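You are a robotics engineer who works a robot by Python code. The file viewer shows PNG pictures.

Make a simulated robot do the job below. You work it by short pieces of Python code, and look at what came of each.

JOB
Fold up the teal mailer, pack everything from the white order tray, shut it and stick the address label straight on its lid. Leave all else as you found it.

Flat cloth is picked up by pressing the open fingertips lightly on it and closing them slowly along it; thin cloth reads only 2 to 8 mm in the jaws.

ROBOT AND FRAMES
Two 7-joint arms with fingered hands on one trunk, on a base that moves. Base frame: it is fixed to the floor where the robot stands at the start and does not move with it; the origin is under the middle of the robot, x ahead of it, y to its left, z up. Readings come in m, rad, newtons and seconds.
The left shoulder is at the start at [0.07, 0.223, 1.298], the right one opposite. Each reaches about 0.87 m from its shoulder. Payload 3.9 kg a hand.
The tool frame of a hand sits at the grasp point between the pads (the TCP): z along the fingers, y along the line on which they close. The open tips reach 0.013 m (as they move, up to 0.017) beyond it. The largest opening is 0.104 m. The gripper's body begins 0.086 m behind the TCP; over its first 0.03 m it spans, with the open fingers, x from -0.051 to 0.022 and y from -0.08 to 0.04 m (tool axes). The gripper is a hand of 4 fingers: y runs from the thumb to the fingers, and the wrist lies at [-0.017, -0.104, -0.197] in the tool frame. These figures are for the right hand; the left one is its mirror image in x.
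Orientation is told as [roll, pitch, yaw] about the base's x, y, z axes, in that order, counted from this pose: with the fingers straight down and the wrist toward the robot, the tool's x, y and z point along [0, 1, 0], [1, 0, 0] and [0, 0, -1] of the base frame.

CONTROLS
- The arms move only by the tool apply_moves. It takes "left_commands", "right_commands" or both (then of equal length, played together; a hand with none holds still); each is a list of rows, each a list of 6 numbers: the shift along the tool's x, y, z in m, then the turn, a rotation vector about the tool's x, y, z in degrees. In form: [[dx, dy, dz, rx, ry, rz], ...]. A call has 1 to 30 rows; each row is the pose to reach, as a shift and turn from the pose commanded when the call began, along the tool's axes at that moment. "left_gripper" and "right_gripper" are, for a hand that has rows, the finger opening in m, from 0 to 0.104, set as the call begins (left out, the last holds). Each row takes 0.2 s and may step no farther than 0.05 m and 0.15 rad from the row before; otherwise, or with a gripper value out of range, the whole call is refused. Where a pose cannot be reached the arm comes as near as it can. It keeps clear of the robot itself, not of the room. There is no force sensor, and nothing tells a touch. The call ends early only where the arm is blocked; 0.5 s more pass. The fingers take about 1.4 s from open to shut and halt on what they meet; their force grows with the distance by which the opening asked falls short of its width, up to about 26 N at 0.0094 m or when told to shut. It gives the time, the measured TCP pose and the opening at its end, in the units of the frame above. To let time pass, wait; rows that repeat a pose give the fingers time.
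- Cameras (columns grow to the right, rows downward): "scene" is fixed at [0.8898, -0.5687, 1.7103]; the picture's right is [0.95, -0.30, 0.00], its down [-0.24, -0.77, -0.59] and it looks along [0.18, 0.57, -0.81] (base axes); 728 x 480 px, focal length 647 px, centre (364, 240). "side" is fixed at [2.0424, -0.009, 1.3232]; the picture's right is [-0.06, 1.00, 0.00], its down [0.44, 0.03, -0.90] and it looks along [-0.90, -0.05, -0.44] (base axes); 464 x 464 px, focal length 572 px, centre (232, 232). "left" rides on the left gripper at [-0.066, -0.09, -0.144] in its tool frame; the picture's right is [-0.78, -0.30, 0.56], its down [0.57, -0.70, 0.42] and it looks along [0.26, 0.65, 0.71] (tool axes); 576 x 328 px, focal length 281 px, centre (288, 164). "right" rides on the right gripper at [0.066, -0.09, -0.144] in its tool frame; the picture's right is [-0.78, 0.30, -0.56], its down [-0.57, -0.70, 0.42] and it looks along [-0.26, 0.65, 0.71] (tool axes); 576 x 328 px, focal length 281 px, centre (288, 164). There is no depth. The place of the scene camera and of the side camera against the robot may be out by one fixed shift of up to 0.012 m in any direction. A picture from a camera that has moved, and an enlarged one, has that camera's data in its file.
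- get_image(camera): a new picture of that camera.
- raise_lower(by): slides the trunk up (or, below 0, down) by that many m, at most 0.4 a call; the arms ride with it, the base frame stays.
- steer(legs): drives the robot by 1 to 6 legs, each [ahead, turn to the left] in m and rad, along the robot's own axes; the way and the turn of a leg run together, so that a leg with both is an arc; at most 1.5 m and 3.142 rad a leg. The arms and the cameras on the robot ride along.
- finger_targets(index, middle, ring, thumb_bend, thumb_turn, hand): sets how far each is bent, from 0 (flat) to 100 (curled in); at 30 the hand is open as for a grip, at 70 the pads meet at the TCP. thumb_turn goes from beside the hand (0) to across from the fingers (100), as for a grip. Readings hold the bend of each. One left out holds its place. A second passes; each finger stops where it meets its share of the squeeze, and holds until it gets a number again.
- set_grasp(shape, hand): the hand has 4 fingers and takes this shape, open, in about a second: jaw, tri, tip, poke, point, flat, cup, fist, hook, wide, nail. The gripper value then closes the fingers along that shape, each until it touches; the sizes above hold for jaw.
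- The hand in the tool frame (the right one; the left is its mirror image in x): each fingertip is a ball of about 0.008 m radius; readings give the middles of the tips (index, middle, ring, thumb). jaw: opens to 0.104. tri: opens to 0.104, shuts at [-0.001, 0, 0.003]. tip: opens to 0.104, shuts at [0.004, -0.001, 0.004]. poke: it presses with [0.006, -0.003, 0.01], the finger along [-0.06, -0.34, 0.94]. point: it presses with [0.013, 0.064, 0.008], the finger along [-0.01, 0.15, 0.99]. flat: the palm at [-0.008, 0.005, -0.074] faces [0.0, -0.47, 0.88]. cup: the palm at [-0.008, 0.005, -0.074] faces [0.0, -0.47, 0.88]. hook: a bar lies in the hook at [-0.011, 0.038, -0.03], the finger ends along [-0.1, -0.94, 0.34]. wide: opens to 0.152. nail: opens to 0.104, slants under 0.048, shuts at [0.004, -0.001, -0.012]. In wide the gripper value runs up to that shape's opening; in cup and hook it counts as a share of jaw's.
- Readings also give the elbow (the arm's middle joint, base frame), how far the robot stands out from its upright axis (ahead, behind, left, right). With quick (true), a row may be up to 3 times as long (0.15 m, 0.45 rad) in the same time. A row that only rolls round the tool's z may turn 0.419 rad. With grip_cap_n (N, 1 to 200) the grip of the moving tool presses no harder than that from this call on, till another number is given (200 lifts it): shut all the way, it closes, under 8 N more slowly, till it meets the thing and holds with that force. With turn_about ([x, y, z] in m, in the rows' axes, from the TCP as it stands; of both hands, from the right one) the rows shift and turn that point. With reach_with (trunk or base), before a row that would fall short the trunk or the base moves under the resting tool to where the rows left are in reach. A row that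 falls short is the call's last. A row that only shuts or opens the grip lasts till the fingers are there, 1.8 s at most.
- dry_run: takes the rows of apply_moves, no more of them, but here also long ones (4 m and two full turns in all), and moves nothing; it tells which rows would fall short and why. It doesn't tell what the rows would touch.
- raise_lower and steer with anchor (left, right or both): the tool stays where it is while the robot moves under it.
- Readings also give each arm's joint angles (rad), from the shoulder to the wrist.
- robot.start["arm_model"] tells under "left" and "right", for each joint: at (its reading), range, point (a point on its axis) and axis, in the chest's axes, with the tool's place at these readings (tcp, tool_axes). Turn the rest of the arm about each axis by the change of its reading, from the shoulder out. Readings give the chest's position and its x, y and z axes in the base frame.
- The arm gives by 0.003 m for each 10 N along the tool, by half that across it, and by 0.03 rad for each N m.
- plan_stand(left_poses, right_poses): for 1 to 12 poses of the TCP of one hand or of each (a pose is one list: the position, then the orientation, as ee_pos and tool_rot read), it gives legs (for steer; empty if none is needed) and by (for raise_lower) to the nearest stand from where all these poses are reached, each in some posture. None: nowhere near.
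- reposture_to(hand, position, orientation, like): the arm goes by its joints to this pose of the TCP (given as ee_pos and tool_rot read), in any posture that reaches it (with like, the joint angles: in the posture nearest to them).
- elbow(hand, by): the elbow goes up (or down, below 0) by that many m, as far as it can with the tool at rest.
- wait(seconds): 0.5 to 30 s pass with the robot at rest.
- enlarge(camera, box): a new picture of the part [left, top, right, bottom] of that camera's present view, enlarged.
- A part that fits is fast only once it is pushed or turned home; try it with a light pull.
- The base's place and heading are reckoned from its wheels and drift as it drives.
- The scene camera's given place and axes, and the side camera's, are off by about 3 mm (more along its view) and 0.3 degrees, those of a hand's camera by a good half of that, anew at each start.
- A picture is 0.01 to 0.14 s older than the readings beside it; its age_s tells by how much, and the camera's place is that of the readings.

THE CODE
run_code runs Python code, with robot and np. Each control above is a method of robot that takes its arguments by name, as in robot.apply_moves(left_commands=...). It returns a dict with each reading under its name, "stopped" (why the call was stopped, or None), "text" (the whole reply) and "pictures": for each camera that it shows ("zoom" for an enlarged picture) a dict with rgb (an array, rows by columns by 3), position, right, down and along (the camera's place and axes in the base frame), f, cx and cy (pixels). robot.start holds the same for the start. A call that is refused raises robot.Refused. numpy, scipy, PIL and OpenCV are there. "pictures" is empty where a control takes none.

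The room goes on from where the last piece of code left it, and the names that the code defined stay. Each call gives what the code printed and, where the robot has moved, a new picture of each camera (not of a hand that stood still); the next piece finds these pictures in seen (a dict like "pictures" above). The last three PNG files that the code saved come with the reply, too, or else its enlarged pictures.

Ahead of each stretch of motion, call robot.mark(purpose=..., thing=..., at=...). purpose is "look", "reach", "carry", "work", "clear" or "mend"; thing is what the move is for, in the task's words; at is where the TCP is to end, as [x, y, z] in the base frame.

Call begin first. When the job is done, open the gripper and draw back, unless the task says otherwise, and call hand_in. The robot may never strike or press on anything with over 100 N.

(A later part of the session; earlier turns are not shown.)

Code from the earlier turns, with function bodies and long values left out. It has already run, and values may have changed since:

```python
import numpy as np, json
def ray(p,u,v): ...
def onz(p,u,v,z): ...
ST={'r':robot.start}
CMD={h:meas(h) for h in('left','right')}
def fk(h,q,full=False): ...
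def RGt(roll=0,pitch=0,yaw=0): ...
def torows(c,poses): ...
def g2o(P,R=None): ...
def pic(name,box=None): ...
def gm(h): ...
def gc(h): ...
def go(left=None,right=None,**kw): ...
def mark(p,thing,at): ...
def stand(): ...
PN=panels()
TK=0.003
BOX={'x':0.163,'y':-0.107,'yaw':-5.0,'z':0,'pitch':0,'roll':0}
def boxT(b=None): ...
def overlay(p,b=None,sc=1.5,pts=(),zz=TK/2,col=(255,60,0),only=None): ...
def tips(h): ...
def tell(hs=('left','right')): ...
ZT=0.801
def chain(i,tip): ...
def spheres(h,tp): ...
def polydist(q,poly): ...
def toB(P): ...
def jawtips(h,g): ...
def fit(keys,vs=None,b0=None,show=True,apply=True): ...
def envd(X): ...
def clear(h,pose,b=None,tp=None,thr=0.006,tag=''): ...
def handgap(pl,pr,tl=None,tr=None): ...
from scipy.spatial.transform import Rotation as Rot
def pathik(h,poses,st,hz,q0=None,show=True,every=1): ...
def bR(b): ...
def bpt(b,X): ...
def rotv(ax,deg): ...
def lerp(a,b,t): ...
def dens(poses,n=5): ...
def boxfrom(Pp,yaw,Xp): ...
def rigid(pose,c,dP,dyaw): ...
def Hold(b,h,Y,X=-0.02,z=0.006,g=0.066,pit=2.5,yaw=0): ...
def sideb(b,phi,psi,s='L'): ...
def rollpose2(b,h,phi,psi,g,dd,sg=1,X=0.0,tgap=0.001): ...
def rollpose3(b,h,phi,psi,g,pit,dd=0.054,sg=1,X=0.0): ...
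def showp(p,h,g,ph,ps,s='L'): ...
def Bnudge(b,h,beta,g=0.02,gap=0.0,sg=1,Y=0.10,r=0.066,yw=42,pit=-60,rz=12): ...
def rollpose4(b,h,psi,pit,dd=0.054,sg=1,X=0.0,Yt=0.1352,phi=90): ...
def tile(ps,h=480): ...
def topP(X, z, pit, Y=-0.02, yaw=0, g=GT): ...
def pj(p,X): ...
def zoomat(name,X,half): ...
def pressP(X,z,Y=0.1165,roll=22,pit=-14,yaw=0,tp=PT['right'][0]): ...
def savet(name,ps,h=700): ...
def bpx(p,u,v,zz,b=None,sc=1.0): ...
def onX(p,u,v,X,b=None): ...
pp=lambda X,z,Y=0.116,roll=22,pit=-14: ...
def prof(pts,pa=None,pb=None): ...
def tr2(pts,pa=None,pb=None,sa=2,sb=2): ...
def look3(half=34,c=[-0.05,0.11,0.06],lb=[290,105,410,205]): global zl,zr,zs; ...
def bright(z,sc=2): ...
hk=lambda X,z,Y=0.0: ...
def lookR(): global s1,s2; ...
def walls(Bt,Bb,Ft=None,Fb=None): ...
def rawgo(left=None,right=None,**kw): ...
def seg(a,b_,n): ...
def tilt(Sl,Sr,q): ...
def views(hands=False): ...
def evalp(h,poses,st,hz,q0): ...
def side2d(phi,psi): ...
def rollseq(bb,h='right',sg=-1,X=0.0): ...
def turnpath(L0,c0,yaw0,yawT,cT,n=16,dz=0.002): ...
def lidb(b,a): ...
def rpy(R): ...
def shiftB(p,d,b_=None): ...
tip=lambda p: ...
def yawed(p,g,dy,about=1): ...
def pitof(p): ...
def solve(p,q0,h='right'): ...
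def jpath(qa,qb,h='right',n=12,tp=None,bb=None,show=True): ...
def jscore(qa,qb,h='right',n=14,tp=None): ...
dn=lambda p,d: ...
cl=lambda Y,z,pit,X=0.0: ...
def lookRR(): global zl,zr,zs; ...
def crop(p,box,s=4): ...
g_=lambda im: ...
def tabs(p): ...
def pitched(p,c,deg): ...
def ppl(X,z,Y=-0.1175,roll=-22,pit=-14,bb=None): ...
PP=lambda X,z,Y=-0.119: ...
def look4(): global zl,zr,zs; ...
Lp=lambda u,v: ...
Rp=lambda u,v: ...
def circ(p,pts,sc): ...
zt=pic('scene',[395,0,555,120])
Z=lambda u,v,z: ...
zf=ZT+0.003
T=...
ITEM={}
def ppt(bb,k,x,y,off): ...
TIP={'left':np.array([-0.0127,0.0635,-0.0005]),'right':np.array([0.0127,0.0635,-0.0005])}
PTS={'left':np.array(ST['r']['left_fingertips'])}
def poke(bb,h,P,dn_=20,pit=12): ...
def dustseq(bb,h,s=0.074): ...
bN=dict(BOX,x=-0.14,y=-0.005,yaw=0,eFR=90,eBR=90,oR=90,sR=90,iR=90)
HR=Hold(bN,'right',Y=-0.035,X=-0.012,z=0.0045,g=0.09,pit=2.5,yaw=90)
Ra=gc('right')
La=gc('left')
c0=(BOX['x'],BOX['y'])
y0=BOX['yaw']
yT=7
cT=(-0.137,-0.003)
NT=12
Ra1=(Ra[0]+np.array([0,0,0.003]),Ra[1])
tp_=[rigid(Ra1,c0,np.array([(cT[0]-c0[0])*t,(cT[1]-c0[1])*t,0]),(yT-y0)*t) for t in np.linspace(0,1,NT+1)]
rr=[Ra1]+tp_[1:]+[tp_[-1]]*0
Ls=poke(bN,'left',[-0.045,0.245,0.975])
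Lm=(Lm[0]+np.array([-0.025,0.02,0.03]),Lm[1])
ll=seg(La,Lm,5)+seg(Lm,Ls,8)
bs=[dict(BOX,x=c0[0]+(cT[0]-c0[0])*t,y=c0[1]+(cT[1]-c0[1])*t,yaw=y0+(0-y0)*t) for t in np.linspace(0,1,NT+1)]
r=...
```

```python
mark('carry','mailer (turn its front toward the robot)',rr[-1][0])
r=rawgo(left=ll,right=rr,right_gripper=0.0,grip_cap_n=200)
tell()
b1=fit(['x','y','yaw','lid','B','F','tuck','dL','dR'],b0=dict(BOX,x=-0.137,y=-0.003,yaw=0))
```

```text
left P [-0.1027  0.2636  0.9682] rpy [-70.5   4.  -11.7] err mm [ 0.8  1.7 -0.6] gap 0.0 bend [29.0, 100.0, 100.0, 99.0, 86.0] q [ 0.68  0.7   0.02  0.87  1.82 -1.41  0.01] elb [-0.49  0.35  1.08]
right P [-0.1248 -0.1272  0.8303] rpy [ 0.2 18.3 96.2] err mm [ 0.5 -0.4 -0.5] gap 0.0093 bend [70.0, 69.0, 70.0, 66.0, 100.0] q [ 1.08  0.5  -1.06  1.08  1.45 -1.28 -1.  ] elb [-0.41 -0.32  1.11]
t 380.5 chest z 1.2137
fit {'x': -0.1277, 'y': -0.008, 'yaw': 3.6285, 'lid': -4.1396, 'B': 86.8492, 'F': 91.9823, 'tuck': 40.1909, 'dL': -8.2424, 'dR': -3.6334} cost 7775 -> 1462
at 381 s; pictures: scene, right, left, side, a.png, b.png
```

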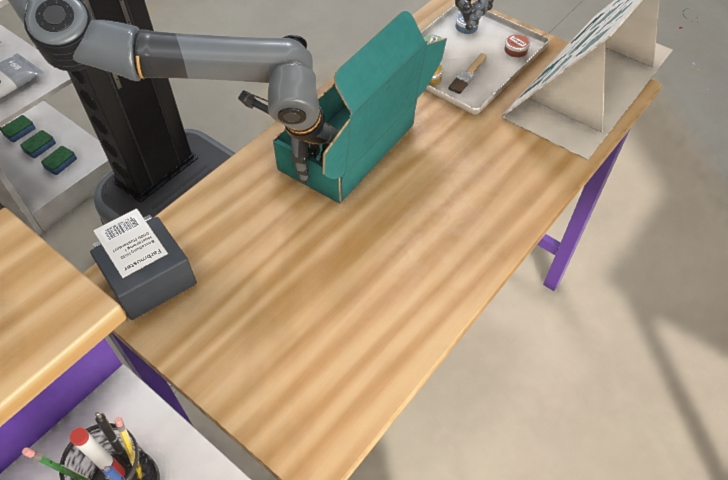

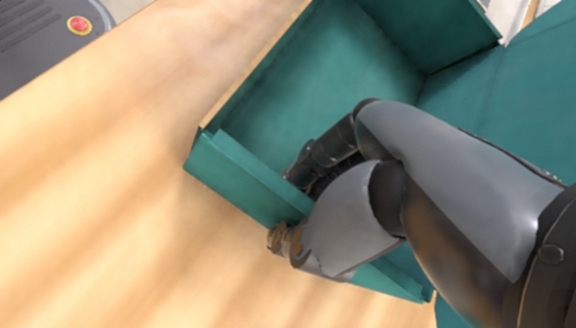

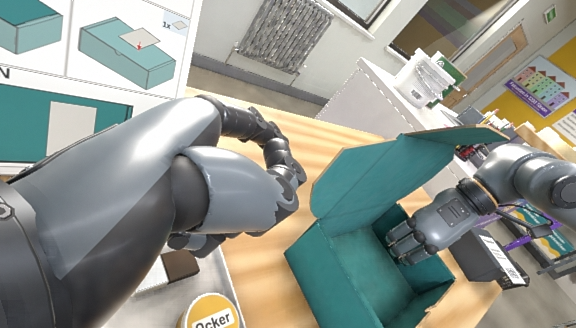

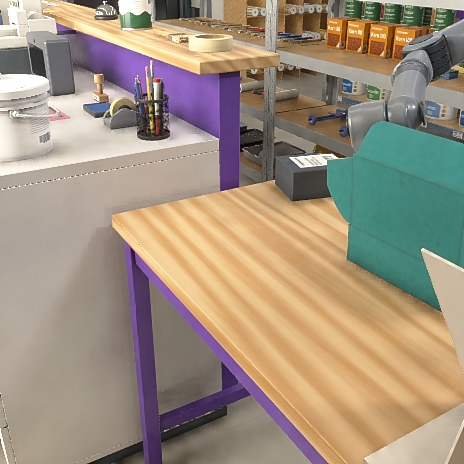

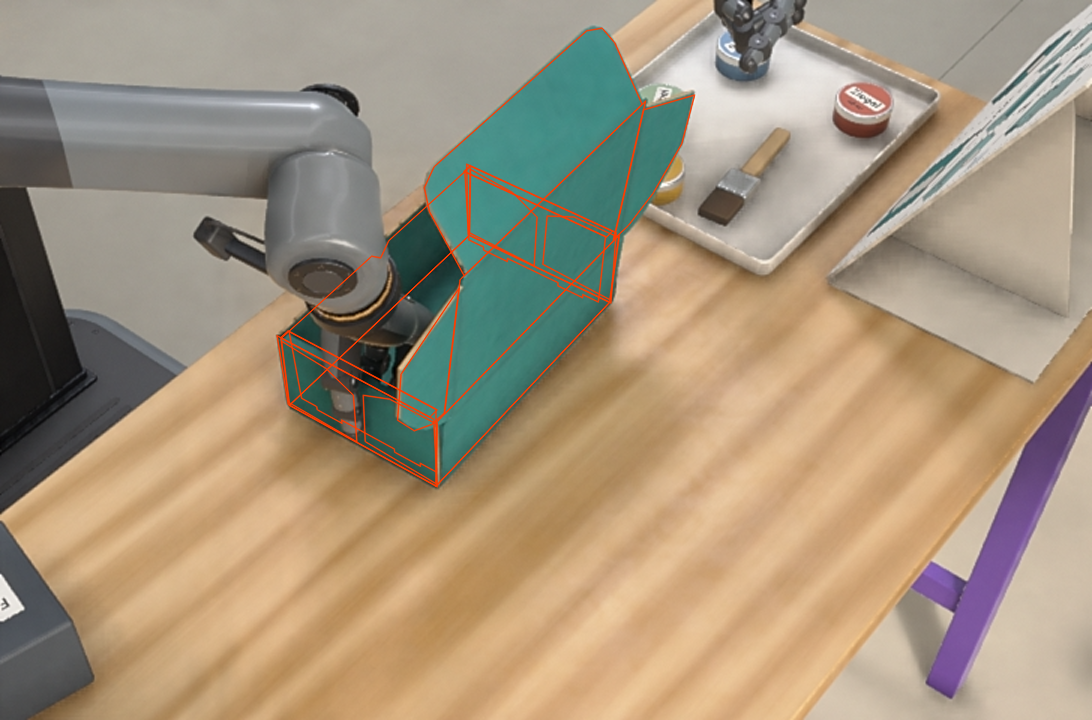

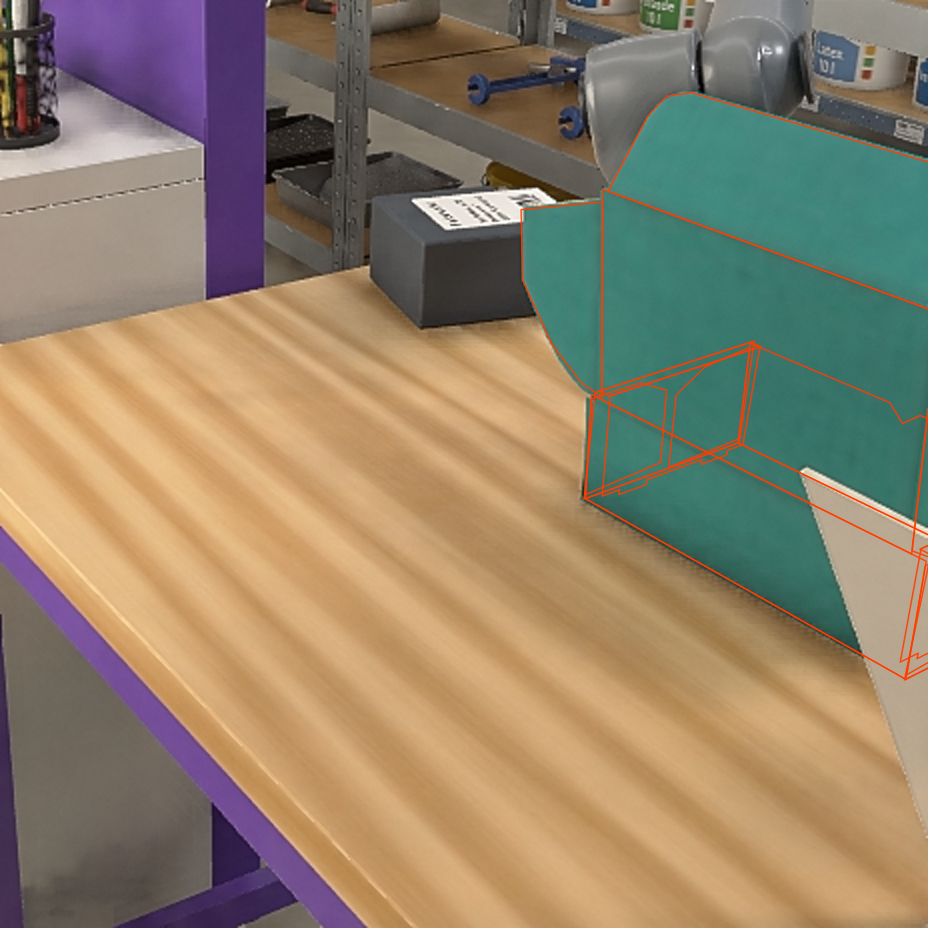

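```python
BOX['F']=87; b=dict(BOX)
st=stand(); o_=np.array([st[0],st[1],ST['r']['chest position'][2]])
q=np.array(ST['r']['right_joint angles']); P,R,pts,axs=fk('right',q,True)
print(np.round(P+o_-gm('right')[0],4)); print(np.round([toB(p+o_) for p in pts],3)); print(np.round(axs,2))
ps=pic('scene',[170,0,600,300]); pd=pic('side',[250,0,464,214]); pl=pic('left')
W=pts[5]+o_; a6=axs[5]
mk=[(W+a6*t,0.048,(255,255,0)) for t in (-0.1,0,0.1)]+[(pts[3]+o_,0.06,(255,0,255))]
savet('a.png',[circ(ps,mk,1.5),circ(pd,mk,1.5)],700)
```

```text
[-0.     -0.0001  0.0009]
[[-0.574 -0.145  0.413]
 [-0.56  -0.212  0.423]
 [-0.487 -0.245  0.39 ]
 [-0.304 -0.294  0.314]
 [-0.202 -0.25   0.291]
 [ 0.014 -0.156  0.25 ]
 [ 0.013 -0.138  0.197]]
[[ 0.   -0.96  0.3 ]
 [-0.47 -0.26 -0.84]
 [ 0.86 -0.32 -0.39]
 [ 0.33 -0.22  0.92]
 [ 0.74  0.66 -0.11]
 [ 0.62 -0.74 -0.27]
 [-0.04  0.32 -0.95]]
at 381 s; pictures: a.png
```

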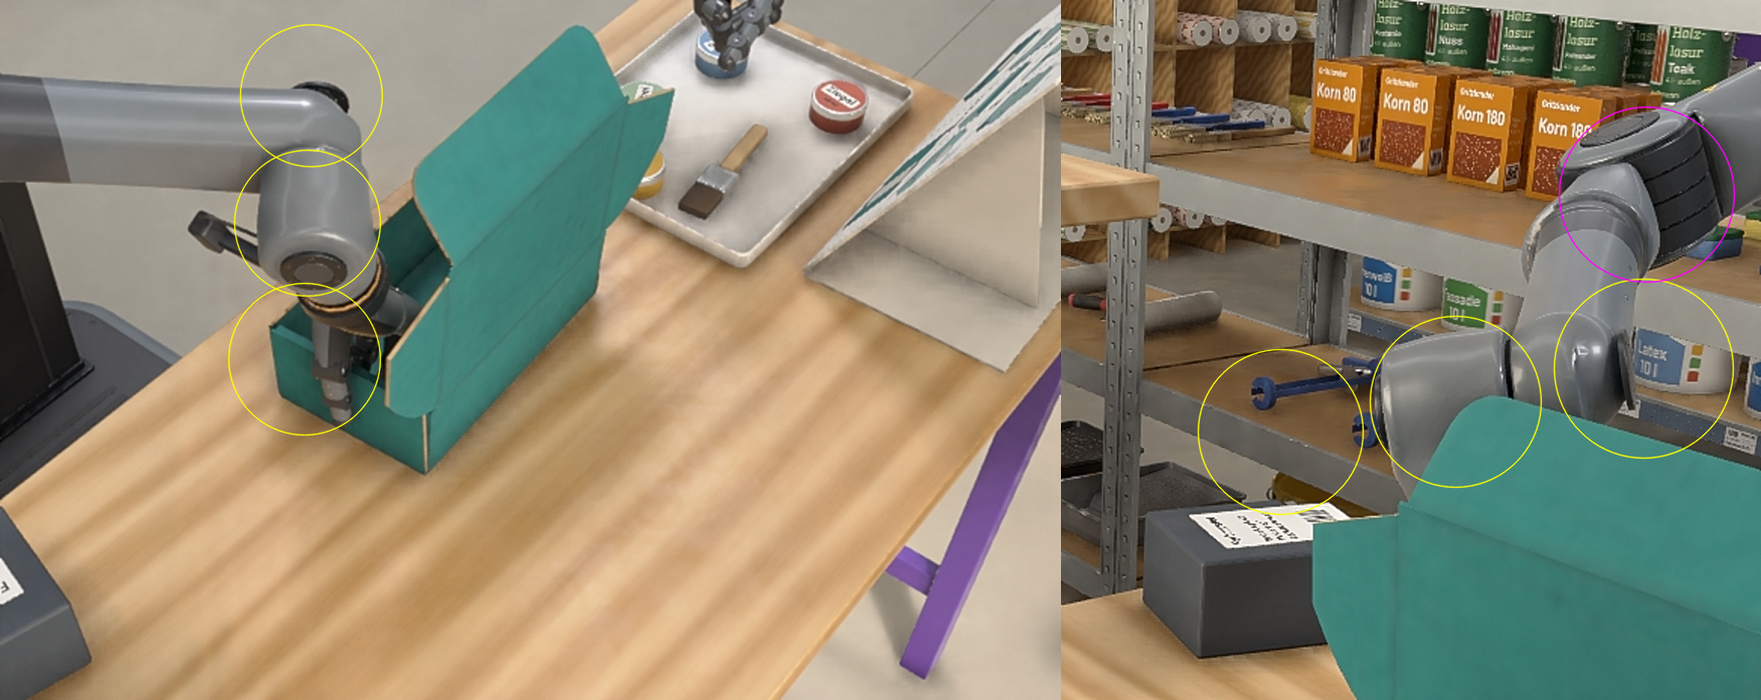

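```python
def armsph(h,q,sgn=None):
    P,R,pts,axs=fk(h,q,True); o=np.array([*stand()[:2],ST['r']['chest position'][2]]); W=pts[5]+o; a=axs[5]*(sgn or A6[h])
    out=[(W,0.048),(W+0.07*a,0.045),(W+0.10*a,0.03)]
    out+=[((W+0.06*a)*(1-t)+(pts[4]+o)*t,0.044) for t in np.linspace(0,1,6)[1:]]+[(pts[3]+o,0.062)]
    return out
A6={'right':-1,'left':1}
def armclear(h,q,bb):
    S=armsph(h,q); X=np.array([s[0] for s in S]); r_=np.array([s[1] for s in S]); Tm=boxT(bb)
    ds={k:polydist((X-Tm[k][:3,3])@Tm[k][:3,:3],PN[k][2])-r_ for k in PN}; ds.update({k:v-r_ for k,v in envd(X).items()})
    k=min(ds,key=lambda k:ds[k].min()); return k,int(ds[k].argmin()),round(float(ds[k].min()),3)
TIP['left']=np.array(ST['r']['left_fingertips'][0]); print(TIP['left'])
HR=Hold(b,'right',Y=-0.042,X=-0.012,z=0.0045,g=0.09,pit=2.5,yaw=90)
HRu=(HR[0]+np.array([0,0,0.010]),HR[1])
Ra=gc('right'); La=gc('left')
sqL=dustseq(b,'left'); 
pre=shiftB(sqL[0][1],[0.004,0.035,0.008])
rr=[Ra,lerp(Ra,HRu,0.1),lerp(Ra,HRu,0.35),lerp(Ra,HRu,0.65),HRu,lerp(HRu,HR,0.5),HR]
ll=seg(La,pre,3)+seg(pre,sqL[0][1],3)+[sqL[0][1]]
o=pathik('right',rr,stand(),1.214,show=False); print([armclear('right',q,dict(b,lid=a)) for (q,e,m),a in zip((o[0],o[-1],o[-1]),(-4,-4,8))])
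for p in ll: clear('left',p,b,thr=0.01)
r=robot.dry_run(left_commands=torows(CMD['left'],[g2o(*p) for p in ll]),right_commands=torows(CMD['right'],[g2o(*p) for p in rr])); t_=r['text'].split('\n')[0]; print(t_)
if t_.startswith('every'):
    mark('reach','left dust flap',ll[-1][0])
    r=rawgo(left=ll,right=rr,right_gripper=0.09)
    tell()
    b1=fit(['x','y','yaw','lid','dL'],show=False)
    savet('a.png',[overlay(pic('left'),sc=1.6),overlay(pic('right'),sc=1.6)],520)
```

```text
[-0.0127  0.063   0.    ]
[('tuck', 0, 0.021), ('dR', 0, 0.055), ('tuck', 1, 0.025)]
 left 
 left 
 left 
 left 
 left dL/idx3:9 dL/idxT:8
 left dL/idx2:8 dL/idx3:8 dL/idxT:9 dL/thT:10
 left dL/idx2:8 dL/idx3:8 dL/idxT:8 dL/thT:10
every row is in reach
left P [-0.088   0.1756  0.9414] rpy [-70.4   4.1  -8. ] err mm [1.5 0.3 0.6] gap 0.0 bend [29.0, 100.0, 100.0, 99.0, 87.0] q [ 0.57  0.59 -0.07  1.12  1.74 -1.16  0.14] elb [-0.51  0.33  1.03]
right P [-0.1439 -0.103   0.8162] rpy [-0.4  1.4 93.6] err mm [0.7 1.  4.4] gap 0.0935 bend [35.0, 32.0, 35.0, 34.0, 98.0] q [ 0.93  0.54 -0.91  1.16  1.59 -1.17 -1.1 ] elb [-0.43 -0.35  1.09]
t 383.3 chest z 1.2137
fit {'x': -0.128, 'y': 0.0045, 'yaw': 1.7713, 'lid': -3.051, 'dL': -9.1663} cost 4830 -> 1552
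at 383 s; pictures: scene, right, left, side, a.png
```

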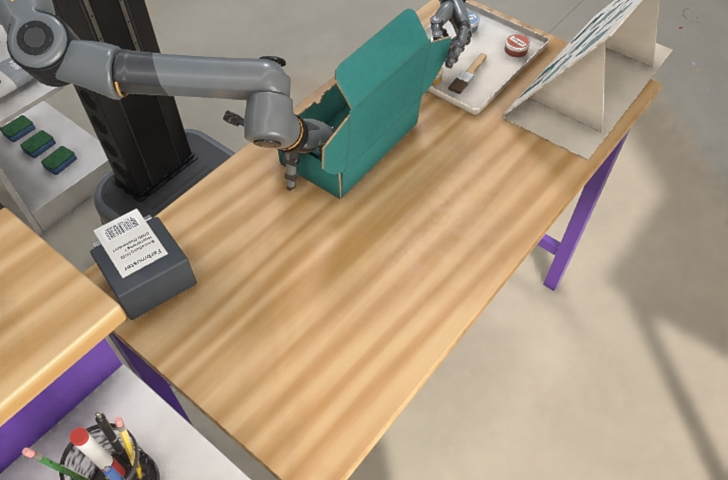

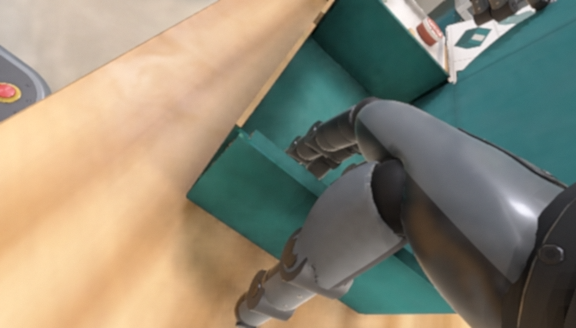

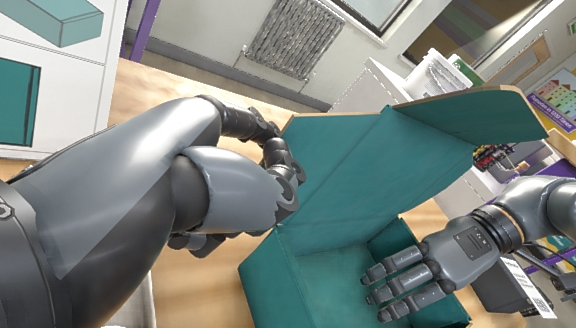

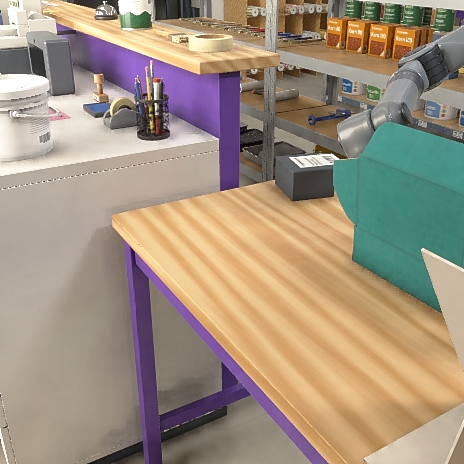

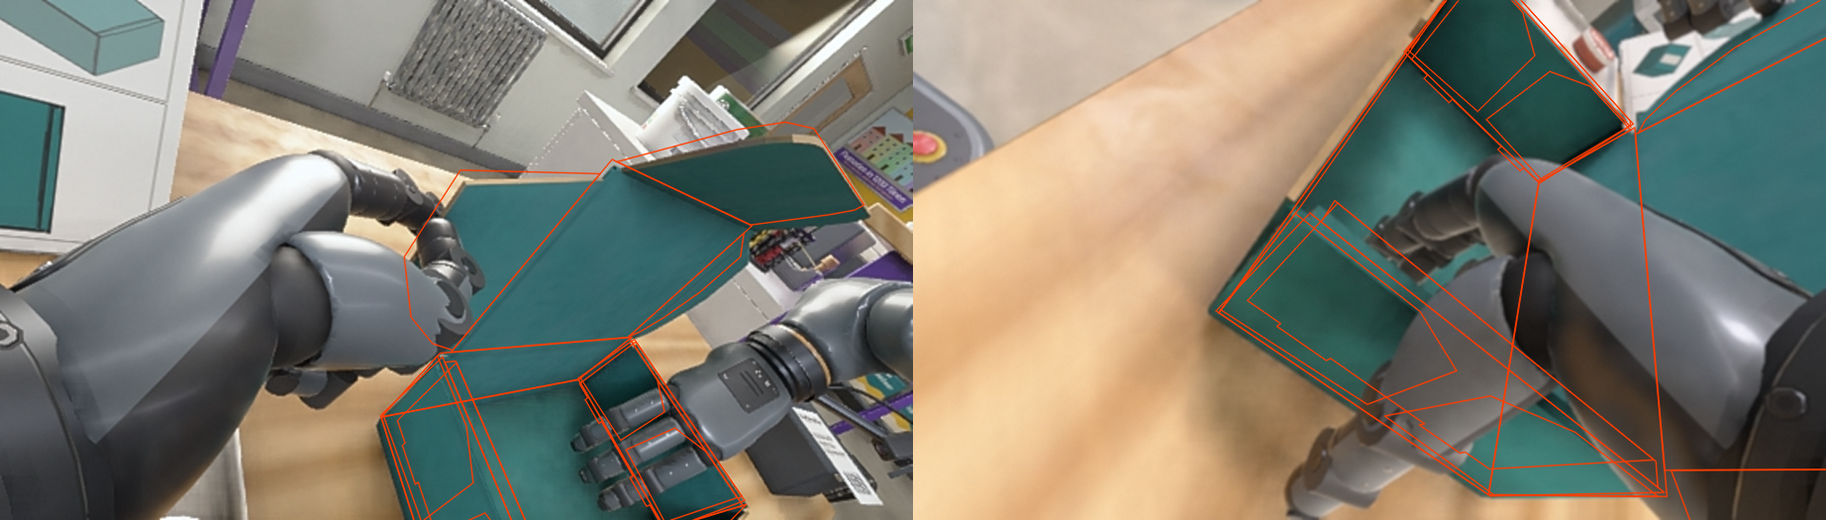

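```python
b=dict(BOX)
sqL=dustseq(b,'left')
print(np.round(toB(tips('left')[0]),4),np.round(toB(sqL[0][1][0]+sqL[0][1][1]@TIP['left']),4))
clear('left',gm('left'),b,thr=0.015)
ll=[lerp(gc('left'),sqL[1][1],0.55)]+[p for _,p in sqL[1:]]
mark('work','left dust flap',ll[-1][0])
r=rawgo(left=ll)
tell()
b1=fit(['x','y','yaw','lid','dL'],b0=dict(BOX,dL=115,lid=0),show=False)
savet('a.png',[overlay(pic('left'),sc=1.6),overlay(pic('right'),sc=1.6)],520)
```

```text
[0.1073 0.1548 0.1479] [0.1107 0.1634 0.1478]
 left dL/idx1:9 dL/idx2:3 dL/idx3:5 dL/idxT:7 dL/thT:8
left P [-0.1563  0.1178  0.9437] rpy [-70.4  -0.3   2.5] err mm [0.3 7.1 2. ] gap 0.0962 bend [29.0, 100.0, 100.0, 99.0, 87.0] q [ 0.16  0.58 -0.13  1.78  1.48 -0.78  0.48] elb [-0.62  0.34  0.98]
right P [-0.1434 -0.1057  0.818 ] rpy [-0.6  1.3 93.5] err mm [ 1.2 -1.6  6.2] gap 0.0885 bend [35.0, 39.0, 35.0, 36.0, 98.0] q [ 0.93  0.55 -0.91  1.16  1.6  -1.17 -1.11] elb [-0.43 -0.35  1.09]
t 385.6 chest z 1.2142
fit {'x': -0.1363, 'y': -0.0055, 'yaw': 4.747, 'lid': 17.4072, 'dL': 75.3777} cost 12417 -> 2879
at 386 s; pictures: scene, right, left, side, a.png
```

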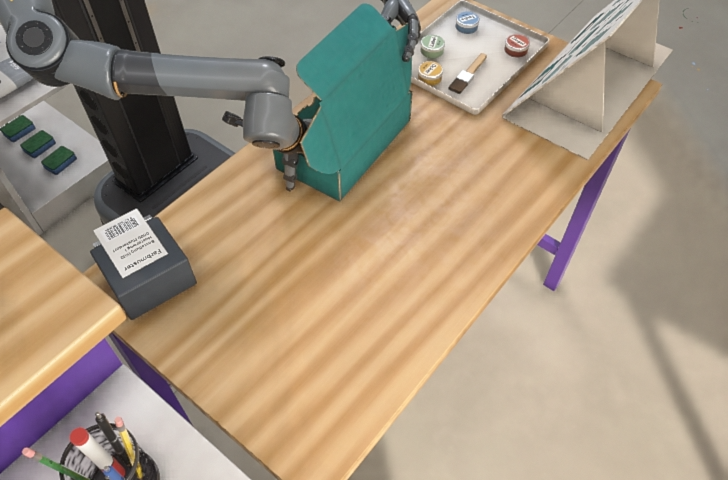

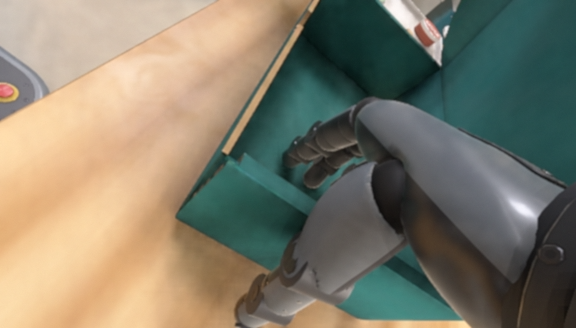

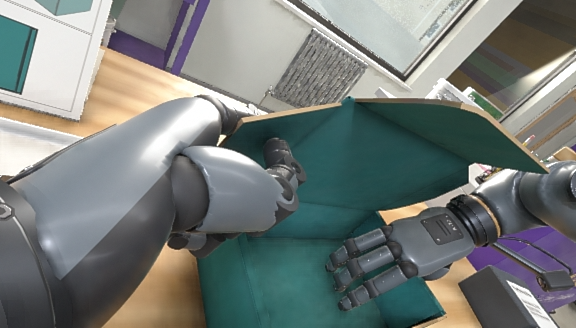

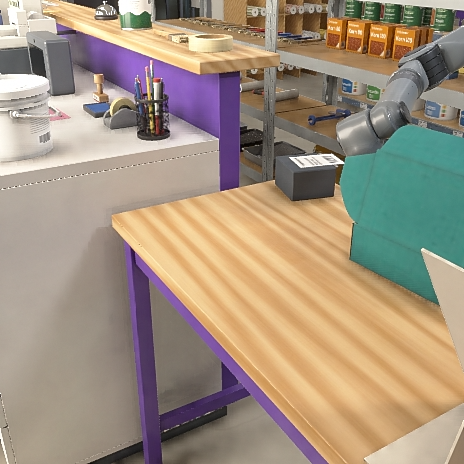

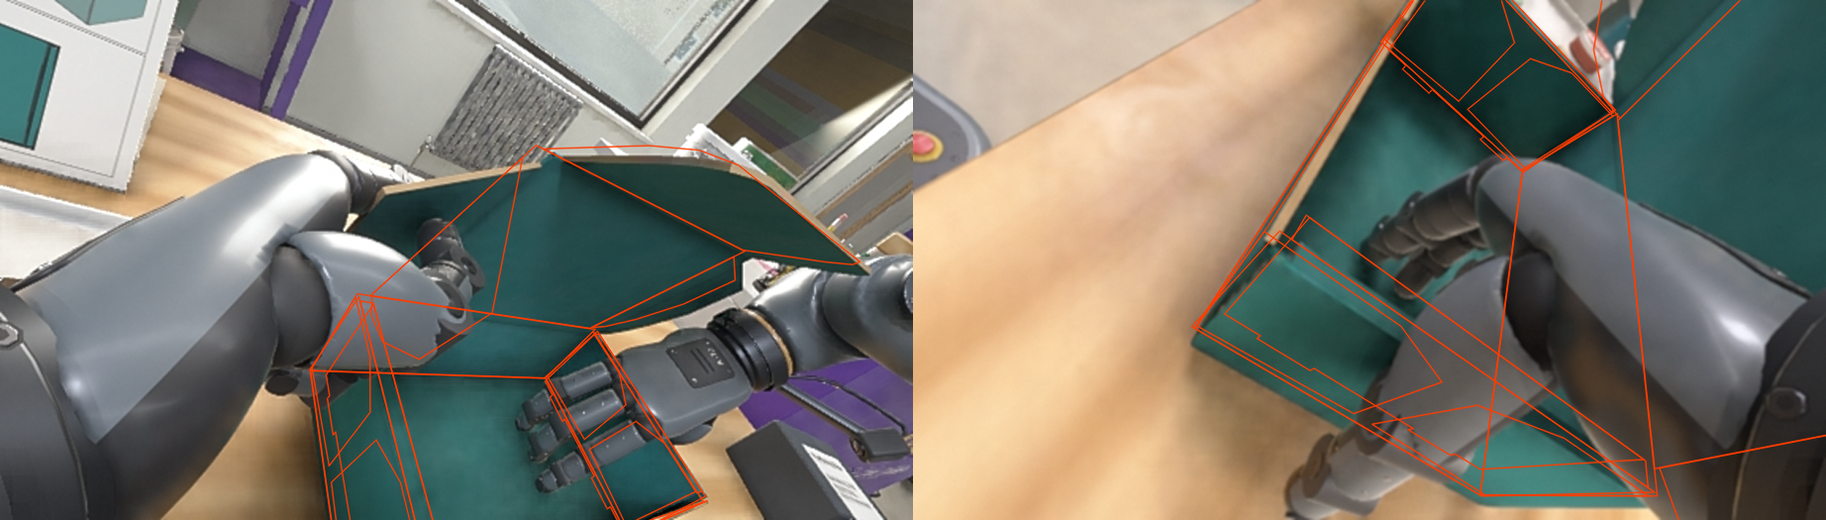

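```python
bb=fit(['x','y','yaw','lid','dL','roll','z','pitch','dR','tuck'],b0=dict(BOX,dL=30),vs=views(['left']),show=False,apply=False)
zc=zoomat('scene',bpt(BOX,[0.03,0.1,0.14]),60); zl=pic('left')
savet('a.png',[zc,overlay(zc,bb,sc=1)],620)
savet('b.png',[overlay(zl,bb,sc=2),overlay(pic('side',[300,90,464,330]),bb,sc=1.5)],656)
Tm=boxT(bb); Ti=np.linalg.inv(Tm['dL'])
print([np.round((Ti@np.r_[t,1])[:3]-[0.148,0.113,0],4) for t in tips('left')[[0,3]]])
```

```text
fit {'x': -0.1339, 'y': -0.0052, 'yaw': 5.4337, 'lid': 18.5745, 'dL': 21.4208, 'roll': -0.0415, 'z': 0.0001, 'pitch': -1.3242, 'dR': 1.6358, 'tuck': 39.3489} cost 6118 -> 4626
[array([ 0.0797,  0.0037, -0.0018]), array([0.1023, 0.0358, 0.0155])]
at 386 s; pictures: a.png, b.png
```

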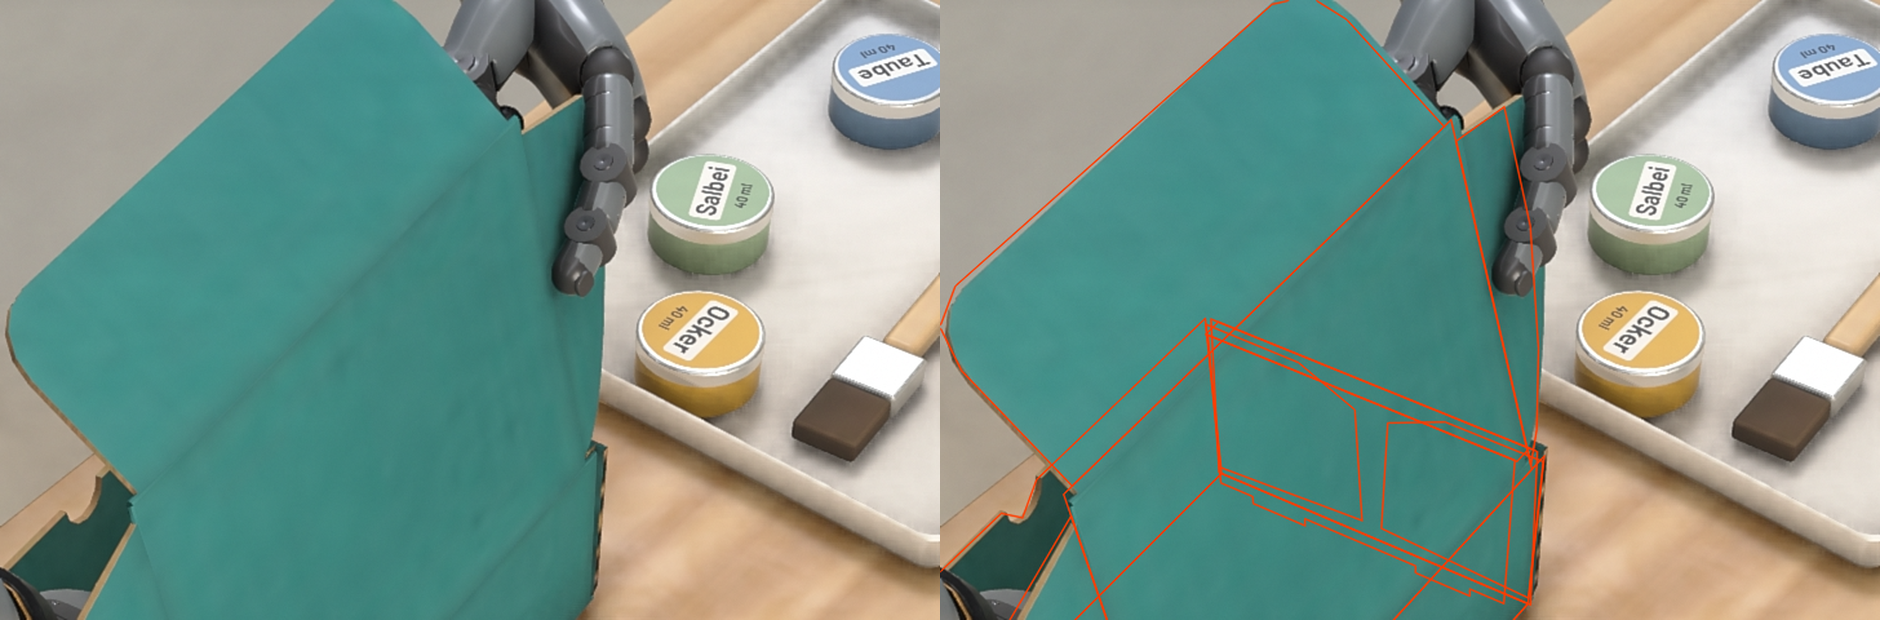

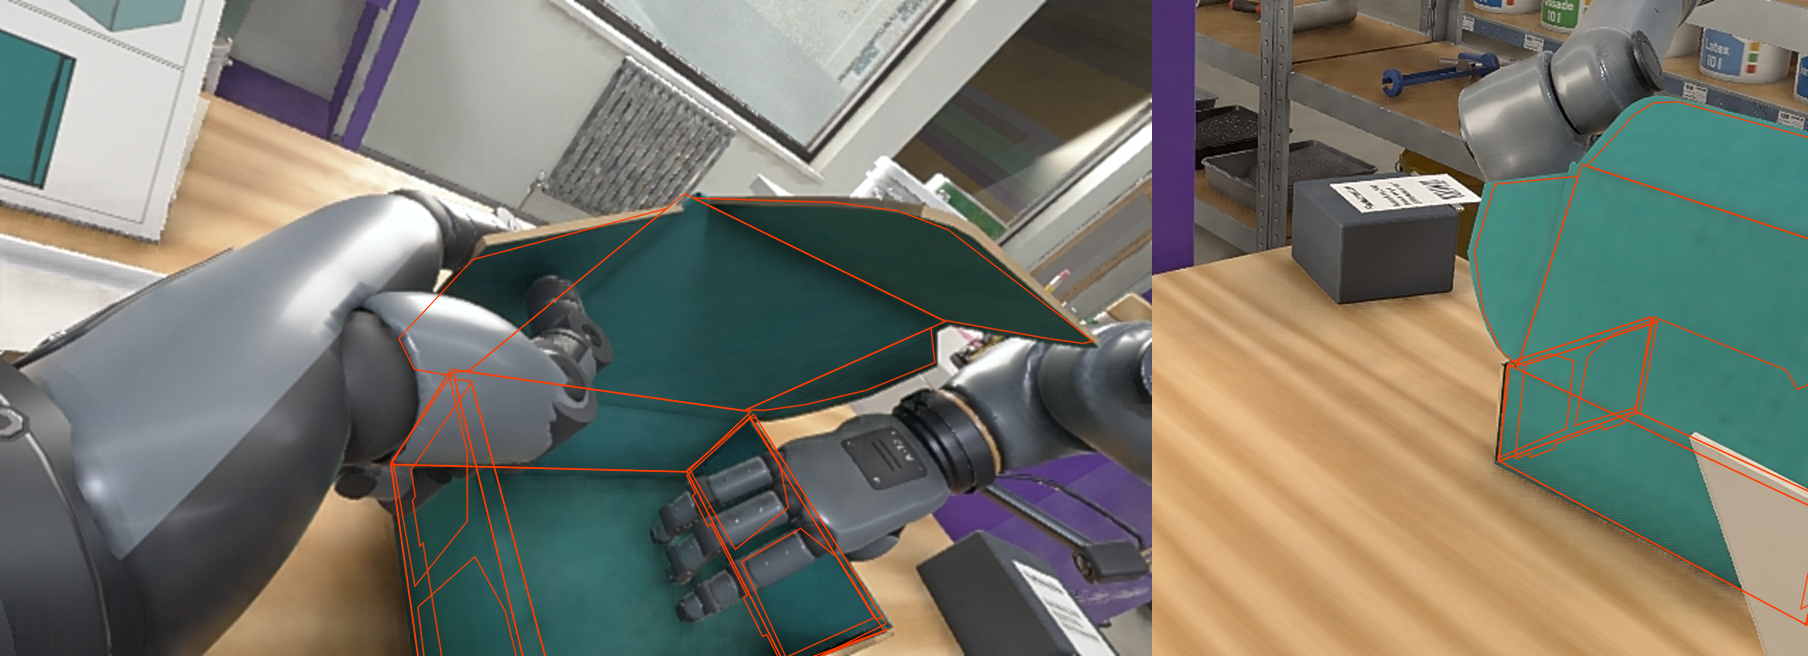

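```python
PTS['left']=np.array(ST['r']['left_fingertips']); TIP['left']=PTS['left'][0].copy(); print(PTS['left'])
for i in (0,1,3): print(i,np.round(chain(i,PTS['left'][i]*np.array([-1,1,1])),3).tolist())
def flapR(bb,h,th_h,dn_=20):
    sg=1 if h=='left' else -1; k='dL' if sg==1 else 'dR'; b2=dict(bb); b2[k]=th_h
    A_=boxT(b2)[k][:3,:3]; y=-A_[:,2]; z=-sg*np.cos(np.radians(dn_))*A_[:,1]-np.sin(np.radians(dn_))*A_[:,0]
    return np.c_[np.cross(y,z),y,z]
def fork(bb,h,lead=0,d=0.040,s=0.095,off=-0.009):
    sg=1 if h=='left' else -1; k='dL' if sg==1 else 'dR'
    R=flapR(bb,h,bb[k]+lead); return (ppt(bb,k,0.148+s,sg*(0.113+d),off)-R@PTS[h][3],R)
def ballp(bb,h,th_h,d=0.048,s=0.08,off=0.009):
    sg=1 if h=='left' else -1; k='dL' if sg==1 else 'dR'
    R=flapR(bb,h,th_h); return (ppt(bb,k,0.148+s,sg*(0.113+d),off)-R@PTS[h][0],R)
bt=dict(BOX,lid=0,dL=40)
for d in (0.036,0.042,0.048):
    for lead in (-8,0,8):
        print(d,lead,end=' '); clear('left',fork(bt,'left',lead,d),bt,tp=PTS['left'],thr=0.009)
clear('left',gm('left'),bb,thr=0.009,tag='now')
```

```text
[[-0.013   0.0642 -0.0008]
 [ 0.0109 -0.0073 -0.0555]
 [ 0.0298 -0.0096 -0.0613]
 [-0.0187  0.03   -0.0261]]
0 [[0.012, 0.028, -0.079], [0.013, 0.056, -0.043], [0.013, 0.064, -0.018], [0.013, 0.064, -0.001]]
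1 [[-0.011, 0.034, -0.081], [-0.011, 0.026, -0.033], [-0.011, -0.003, -0.039], [-0.011, -0.007, -0.056]]
3 [[0.0, -0.04, -0.095], [0.009, -0.013, -0.056], [0.015, 0.011, -0.036], [0.019, 0.03, -0.026]]
0.036 -8  left dL/idx1:-4 dL/idx2:9 dL/mid1:-6 dL/mid2:-0 dL/ring1:5 dL/ring2:7 dL/th3:7 dL/thT:-0
0.036 0  left dL/idx1:-7 dL/idx2:6 dL/mid1:-2 dL/mid2:2 dL/ring1:9 dL/th3:8 dL/thT:-0
0.036 8  left dL/idx1:-7 dL/idx2:4 dL/mid1:2 dL/mid2:4 dL/th3:8 dL/thT:-0
0.042 -8  left dL/idx1:-1 dL/idx2:9 dL/mid1:-4 dL/mid2:-0 dL/ring1:8 dL/th3:7 dL/thT:-0
0.042 0  left dL/idx1:-2 dL/idx2:6 dL/mid1:-1 dL/mid2:2 dL/th3:8 dL/thT:-0
0.042 8  left dL/idx1:-4 dL/idx2:4 dL/mid1:3 dL/mid2:4 dL/th3:8 dL/thT:-0
0.048 -8  left dL/idx1:2 dL/idx2:9 dL/mid1:-2 dL/mid2:-0 dL/th3:7 dL/thT:-0
0.048 0  left dL/idx1:1 dL/idx2:6 dL/mid1:0 dL/mid2:2 dL/th3:8 dL/thT:-0
0.048 8  left dL/idx1:0 dL/idx2:4 dL/mid1:3 dL/mid2:4 dL/th3:8 dL/thT:-0
now left lid/idx3:4 lid/idxT:-3 dL/idx1:-1 dL/idx2:1 dL/idx3:-3 dL/idxT:-6 dL/mid1:-5 dL/mid2:7 dL/thT:4
at 386 s; pictures: none, as the robot has not moved
```

```python
def allsph(h,pose,q,tp):
    n,c,r_=spheres(h,tp); X=pose[0]+c@pose[1].T; S=armsph(h,q)
    return np.vstack([X,[s[0] for s in S]]),np.r_[r_,[s[1] for s in S]],n+['arm%d'%i for i in range(len(S))]
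def armgap(pl,ql,pr,qr,tl=None,tr=None):
    a=allsph('left',pl,ql,tl if tl is not None else ST['r']['left_fingertips']); c=allsph('right',pr,qr,tr if tr is not None else ST['r']['right_fingertips'])
    d=np.linalg.norm(a[0][:,None]-c[0][None],axis=2)-a[1][:,None]-c[1][None]; i,j=np.unravel_index(d.argmin(),d.shape); return round(float(d.min()),3),a[2][i],c[2][j]
ql=np.array(ST['r']['left_joint angles']); print('left a6',np.round(fk('left',ql,True)[3][5],2), 'forearm offset side',np.round(fk('left',ql,True)[2][4]-fk('left',ql,True)[2][5],3))
b=dict(BOX,x=-0.1339,y=-0.002,yaw=4.5,F=87)
# groove point in the tool frame
bt=dict(b,lid=0,dL=40); p0=fork(bt,'left',6,0.046,0.095,-0.011); GV={'left':p0[1].T@(ppt(bt,'dL',0.148+0.098,0.179,0)-p0[0])}; GV['right']=GV['left']*np.array([-1,1,1]); print(GV)
Pm,Rm_=gm('left'); print('edge now in tool',np.round(Rm_.T@(ppt(bb,'dL',0.148+0.10,0.179,0)-Pm),4))
def groove(bb_,h,lead,s=0.098):
    sg=1 if h=='left' else -1; k='dL' if sg==1 else 'dR'
    R=flapR(bb_,h,bb_[k]+lead); return (ppt(bb_,k,0.148+s,sg*0.179,0)-R@GV[h],R)
keys=[(26,16,-10),(34,13,-3),(45,11,0),(58,8,-2),(71,6,-5),(84,4,-8),(95,2,-11),(105,1,-14)]
sq=[(dict(b,dL=th,lid=a),groove(dict(b,dL=th,lid=a),'left',ld)) for th,a,ld in keys]
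o=pathik('left',[p for _,p in sq],stand(),1.214,show=False)
qr=np.array(ST['r']['right_joint angles'])
print('now',np.round(toB(Pm),3))
for (b2,p),(q,e,m) in zip(sq,o): print(b2['dL'],np.round(toB(p[0]),3),np.round(q,2),armgap(p,q,gm('right'),qr),end=' '); clear('left',p,b2,tp=PTS['left'],thr=0.006)
```

```text
left a6 [-0.35 -0.57  0.74] forearm offset side [-0.238  0.025 -0.011]
{'left': array([-0.0151,  0.043 , -0.0447]), 'right': array([ 0.0151,  0.043 , -0.0447])}
edge now in tool [-0.006   0.0309 -0.0569]
now [-0.01   0.125  0.143]
26 [0.006 0.128 0.13 ] [-0.01  0.35 -0.12  1.86  1.13 -0.44  0.47] (0.196, 'idxT', 'ring1')  left dL/idx1:-2 dL/idx2:2 dL/idx3:5 dL/idxT:4 dL/mid1:4
34 [0.014 0.117 0.135] [-0.06 -0.11 -0.04  1.9   0.52 -0.48  0.68] (0.184, 'mid2', 'mid1')  left dL/idx1:-2 dL/idx2:2 dL/mid1:4 dL/thT:4
45 [0.02  0.106 0.138] [-0.09 -0.37 -0.08  1.82 -0.15 -0.32  1.11] (0.167, 'ring2', 'mid1')  left dL/idx1:-2 dL/idx2:2 dL/mid1:4 dL/thT:4
58 [0.024 0.095 0.141] [-0.08 -0.37 -0.13  1.66 -1.11 -0.33  2.11] (0.151, 'ring2', 'mid1')  left dL/idx1:-2 dL/idx2:2 dL/mid1:4 dL/thT:4
71 [0.03  0.083 0.143] [-0.01 -0.28 -0.24  1.57 -1.36 -0.62  2.49] (0.134, 'ring2', 'mid1')  left dL/idx1:-2 dL/idx2:2 dL/mid1:4 dL/thT:5
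84 [0.038 0.072 0.145] [ 0.12 -0.27 -0.3   1.45 -1.4  -0.92  2.63] (0.101, 'cam', 'arm2')  left dL/idx1:-2 dL/idx2:2 dL/idxT:6 dL/mid1:4
95 [0.047 0.064 0.146] [ 0.26 -0.27 -0.33  1.31 -1.37 -1.15  2.71] (0.067, 'cam', 'arm2')  left dL/idx1:-2 dL/idx2:2 dL/idx3:5 dL/idxT:4 dL/mid1:4
105 [0.056 0.057 0.147] [ 0.4  -0.27 -0.34  1.15 -1.33 -1.33  2.8 ] (0.041, 'cam', 'arm2')  left dL/idx1:-2 dL/idx2:2 dL/idx3:3 dL/idxT:1 dL/mid1:4
at 386 s; pictures: none, as the robot has not moved
```

```python
ll=[p for _,p in sq]
HL=Hold(b,'left',Y=0.0,X=-0.024,z=0.09,g=0.066)
r=robot.dry_run(left_commands=torows(CMD['left'],[g2o(*p) for p in ll+ll[-2:1:-1]+[HL]])); t_=r['text'].split('\n')[0]; print(t_)
if t_.startswith('every'):
    mark('mend','left dust flap',ll[3][0])
    r=go(left=ll[:4],step=0.012,rstep=0.12)
    tell()
    bb=fit(['x','y','yaw','lid','dL'],b0=dict(b,dL=55,lid=9),vs=views(['left']),show=False,apply=False)
    zc=zoomat('scene',bpt(BOX,[0.03,0.1,0.14]),60); zl=pic('left')
    savet('a.png',[overlay(zl,bb,sc=2),overlay(zc,bb,sc=1)],620)
```

```text
left hand would fall short: row 14 (row 14: joint 5 at its end (1 is at the shoulder); short by 0.125 m and 1.309 rad; another posture of the arm reaches the last pose; with reach_with the robot looks for a place from which the rows are in reach)
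at 386 s; pictures: scene, side
```

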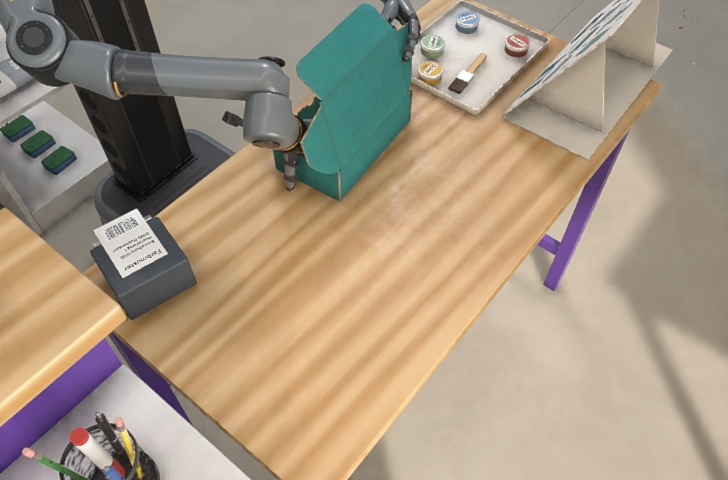

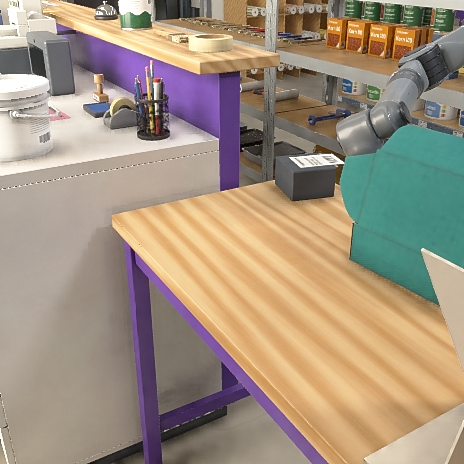

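```python
def groove(bb_,h,lead,dn_=20,s=0.098):
    sg=1 if h=='left' else -1; k='dL' if sg==1 else 'dR'
    R=flapR(bb_,h,bb_[k]+lead,dn_); return (ppt(bb_,k,0.148+s,sg*0.179,0)-R@GV[h],R)
for DN in (30,38,46):
    dns=[20+(DN-20)*f for f in (0.25,0.6,0.9,1,1,1,1,1)]
    sq=[(dict(b,dL=th,lid=a),groove(dict(b,dL=th,lid=a),'left',ld,d_)) for (th,a,ld),d_ in zip(keys,dns)]
    ll=[p for _,p in sq]
    r=robot.dry_run(left_commands=torows(CMD['left'],[g2o(*p) for p in ll+ll[-2:1:-1]+[HL]])); print(DN,r['text'].split('\n')[0][:150])
    o=pathik('left',ll,stand(),1.214,show=False)
    for i in (3,7): print(sq[i][0]['dL'],np.round(o[i][0],2),armgap(ll[i],o[i][0],gm('right'),qr),end=' '); clear('left',ll[i],sq[i][0],tp=PTS['left'],thr=0.012)
```

```text
30 left hand would fall short: row 4, 13, 14 (row 4: joint 5 at its end (1 is at the shoulder); short by 0.014 m and 0.227 rad; another posture of the ar
58 [-0.06 -0.37 -0.18  1.73 -0.91 -0.56  1.8 ] (0.156, 'ring2', 'mid1')  left dL/idx1:-2 dL/idx2:2 dL/idx3:9 dL/idxT:10 dL/mid1:5 dL/mid2:6 dL/thT:4
105 [ 0.45 -0.27 -0.36  1.19 -1.17 -1.44  2.61] (0.038, 'arm0', 'arm2')  left dL/idx1:-2 dL/idx2:2 dL/idx3:4 dL/idxT:2 dL/mid1:5 dL/mid2:6 dL/thT:7
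38 left hand would fall short: row 3 (row 3: the arm would meet the robot's body; short by 0.005 m and 0.14 rad; another posture of the arm reaches the l
58 [-0.02 -0.35 -0.21  1.76 -0.85 -0.75  1.68] (0.157, 'cam', 'arm2')  left dL/idx1:-2 dL/idx2:2 dL/idx3:10 dL/idxT:10 dL/mid1:6 dL/mid2:7 dL/thT:4
105 [ 0.49 -0.26 -0.36  1.2  -1.04 -1.54  2.48] (0.028, 'arm0', 'arm2')  left dL/idx1:-2 dL/idx2:2 dL/idx3:4 dL/idxT:3 dL/mid1:6 dL/mid2:8 dL/thT:7
46 every row is in reach
58 [ 0.04 -0.26 -0.26  1.77 -0.79 -0.97  1.64] (0.145, 'cam', 'arm2')  left dL/idx1:-3 dL/idx2:2 dL/idx3:10 dL/idxT:11 dL/mid1:8 dL/mid2:9 dL/thT:4
105 [ 0.55 -0.25 -0.36  1.2  -0.92 -1.65  2.38] (0.019, 'arm0', 'arm2')  left dL/idx1:-3 dL/idx2:2 dL/idx3:5 dL/idxT:4 dL/mid1:8 dL/mid2:9 dL/thT:7
at 386 s; pictures: scene, side
```

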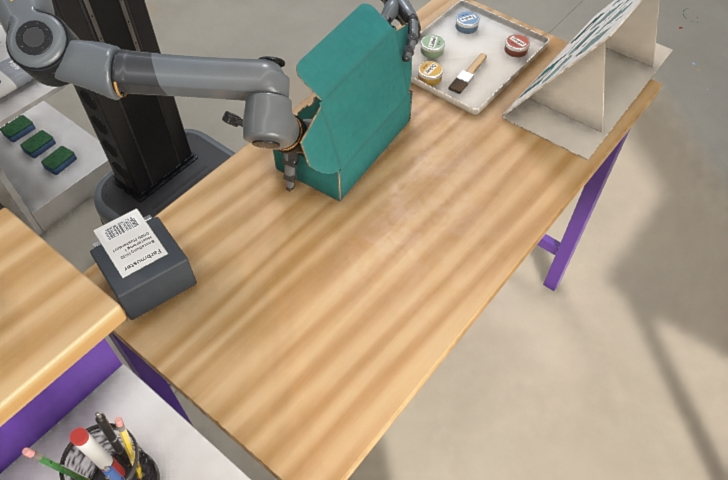

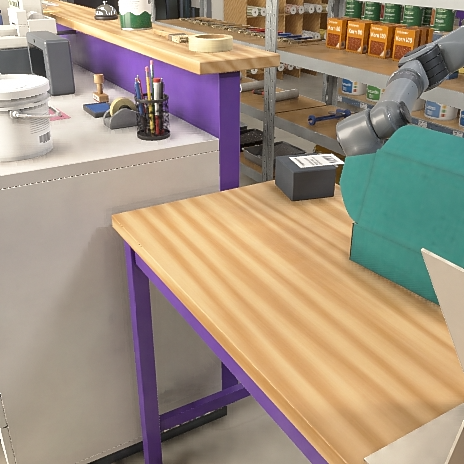

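```python
dns=[30,42,48,48,48,48,48,48]
sq=[(dict(b,dL=th,lid=a),groove(dict(b,dL=th,lid=a),'left',ld,d_)) for (th,a,ld),d_ in zip(keys,dns)]
ll=[p for _,p in sq]
r=robot.dry_run(left_commands=torows(CMD['left'],[g2o(*p) for p in dens([gc('left')]+ll,2)[1:]+ll[-2:1:-1]+[HL]])); t_=r['text'].split('\n')[0]; print(t_)
if t_.startswith('every'):
    mark('mend','left dust flap',ll[3][0])
    r=go(left=ll[:4],step=0.012,rstep=0.12)
    tell()
    bb=fit(['x','y','yaw','lid','dL'],b0=dict(b,dL=55,lid=9),vs=views(['left']),show=False,apply=False)
    zc=zoomat('scene',bpt(BOX,[0.03,0.1,0.14]),60); zl=pic('left')
    savet('a.png',[overlay(zl,bb,sc=2),overlay(zc,bb,sc=1)],620)
```

```text
every row is in reach
left P [-0.1329  0.1021  0.9277] rpy [-46.7  -2.2  60.5] err mm [1.5 2.  0.6] gap 0.0962 bend [31.0, 100.0, 100.0, 98.0, 88.0] q [ 0.1  -0.06 -0.35  1.78 -0.67 -1.1   1.76] elb [-0.64  0.16  0.93]
right P [-0.1434 -0.1023  0.8162] rpy [-0.3  1.7 93.5] err mm [1.2 1.7 4.4] gap 0.0912 bend [35.0, 34.0, 35.0, 35.0, 98.0] q [ 0.93  0.54 -0.91  1.16  1.59 -1.17 -1.1 ] elb [-0.43 -0.35  1.09]
t 388.3 chest z 1.2135
fit {'x': -0.1368, 'y': 0.0034, 'yaw': 6.6403, 'lid': 5.6087, 'dL': 29.2324} cost 10563 -> 6540
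at 388 s; pictures: scene, left, side, a.png
```

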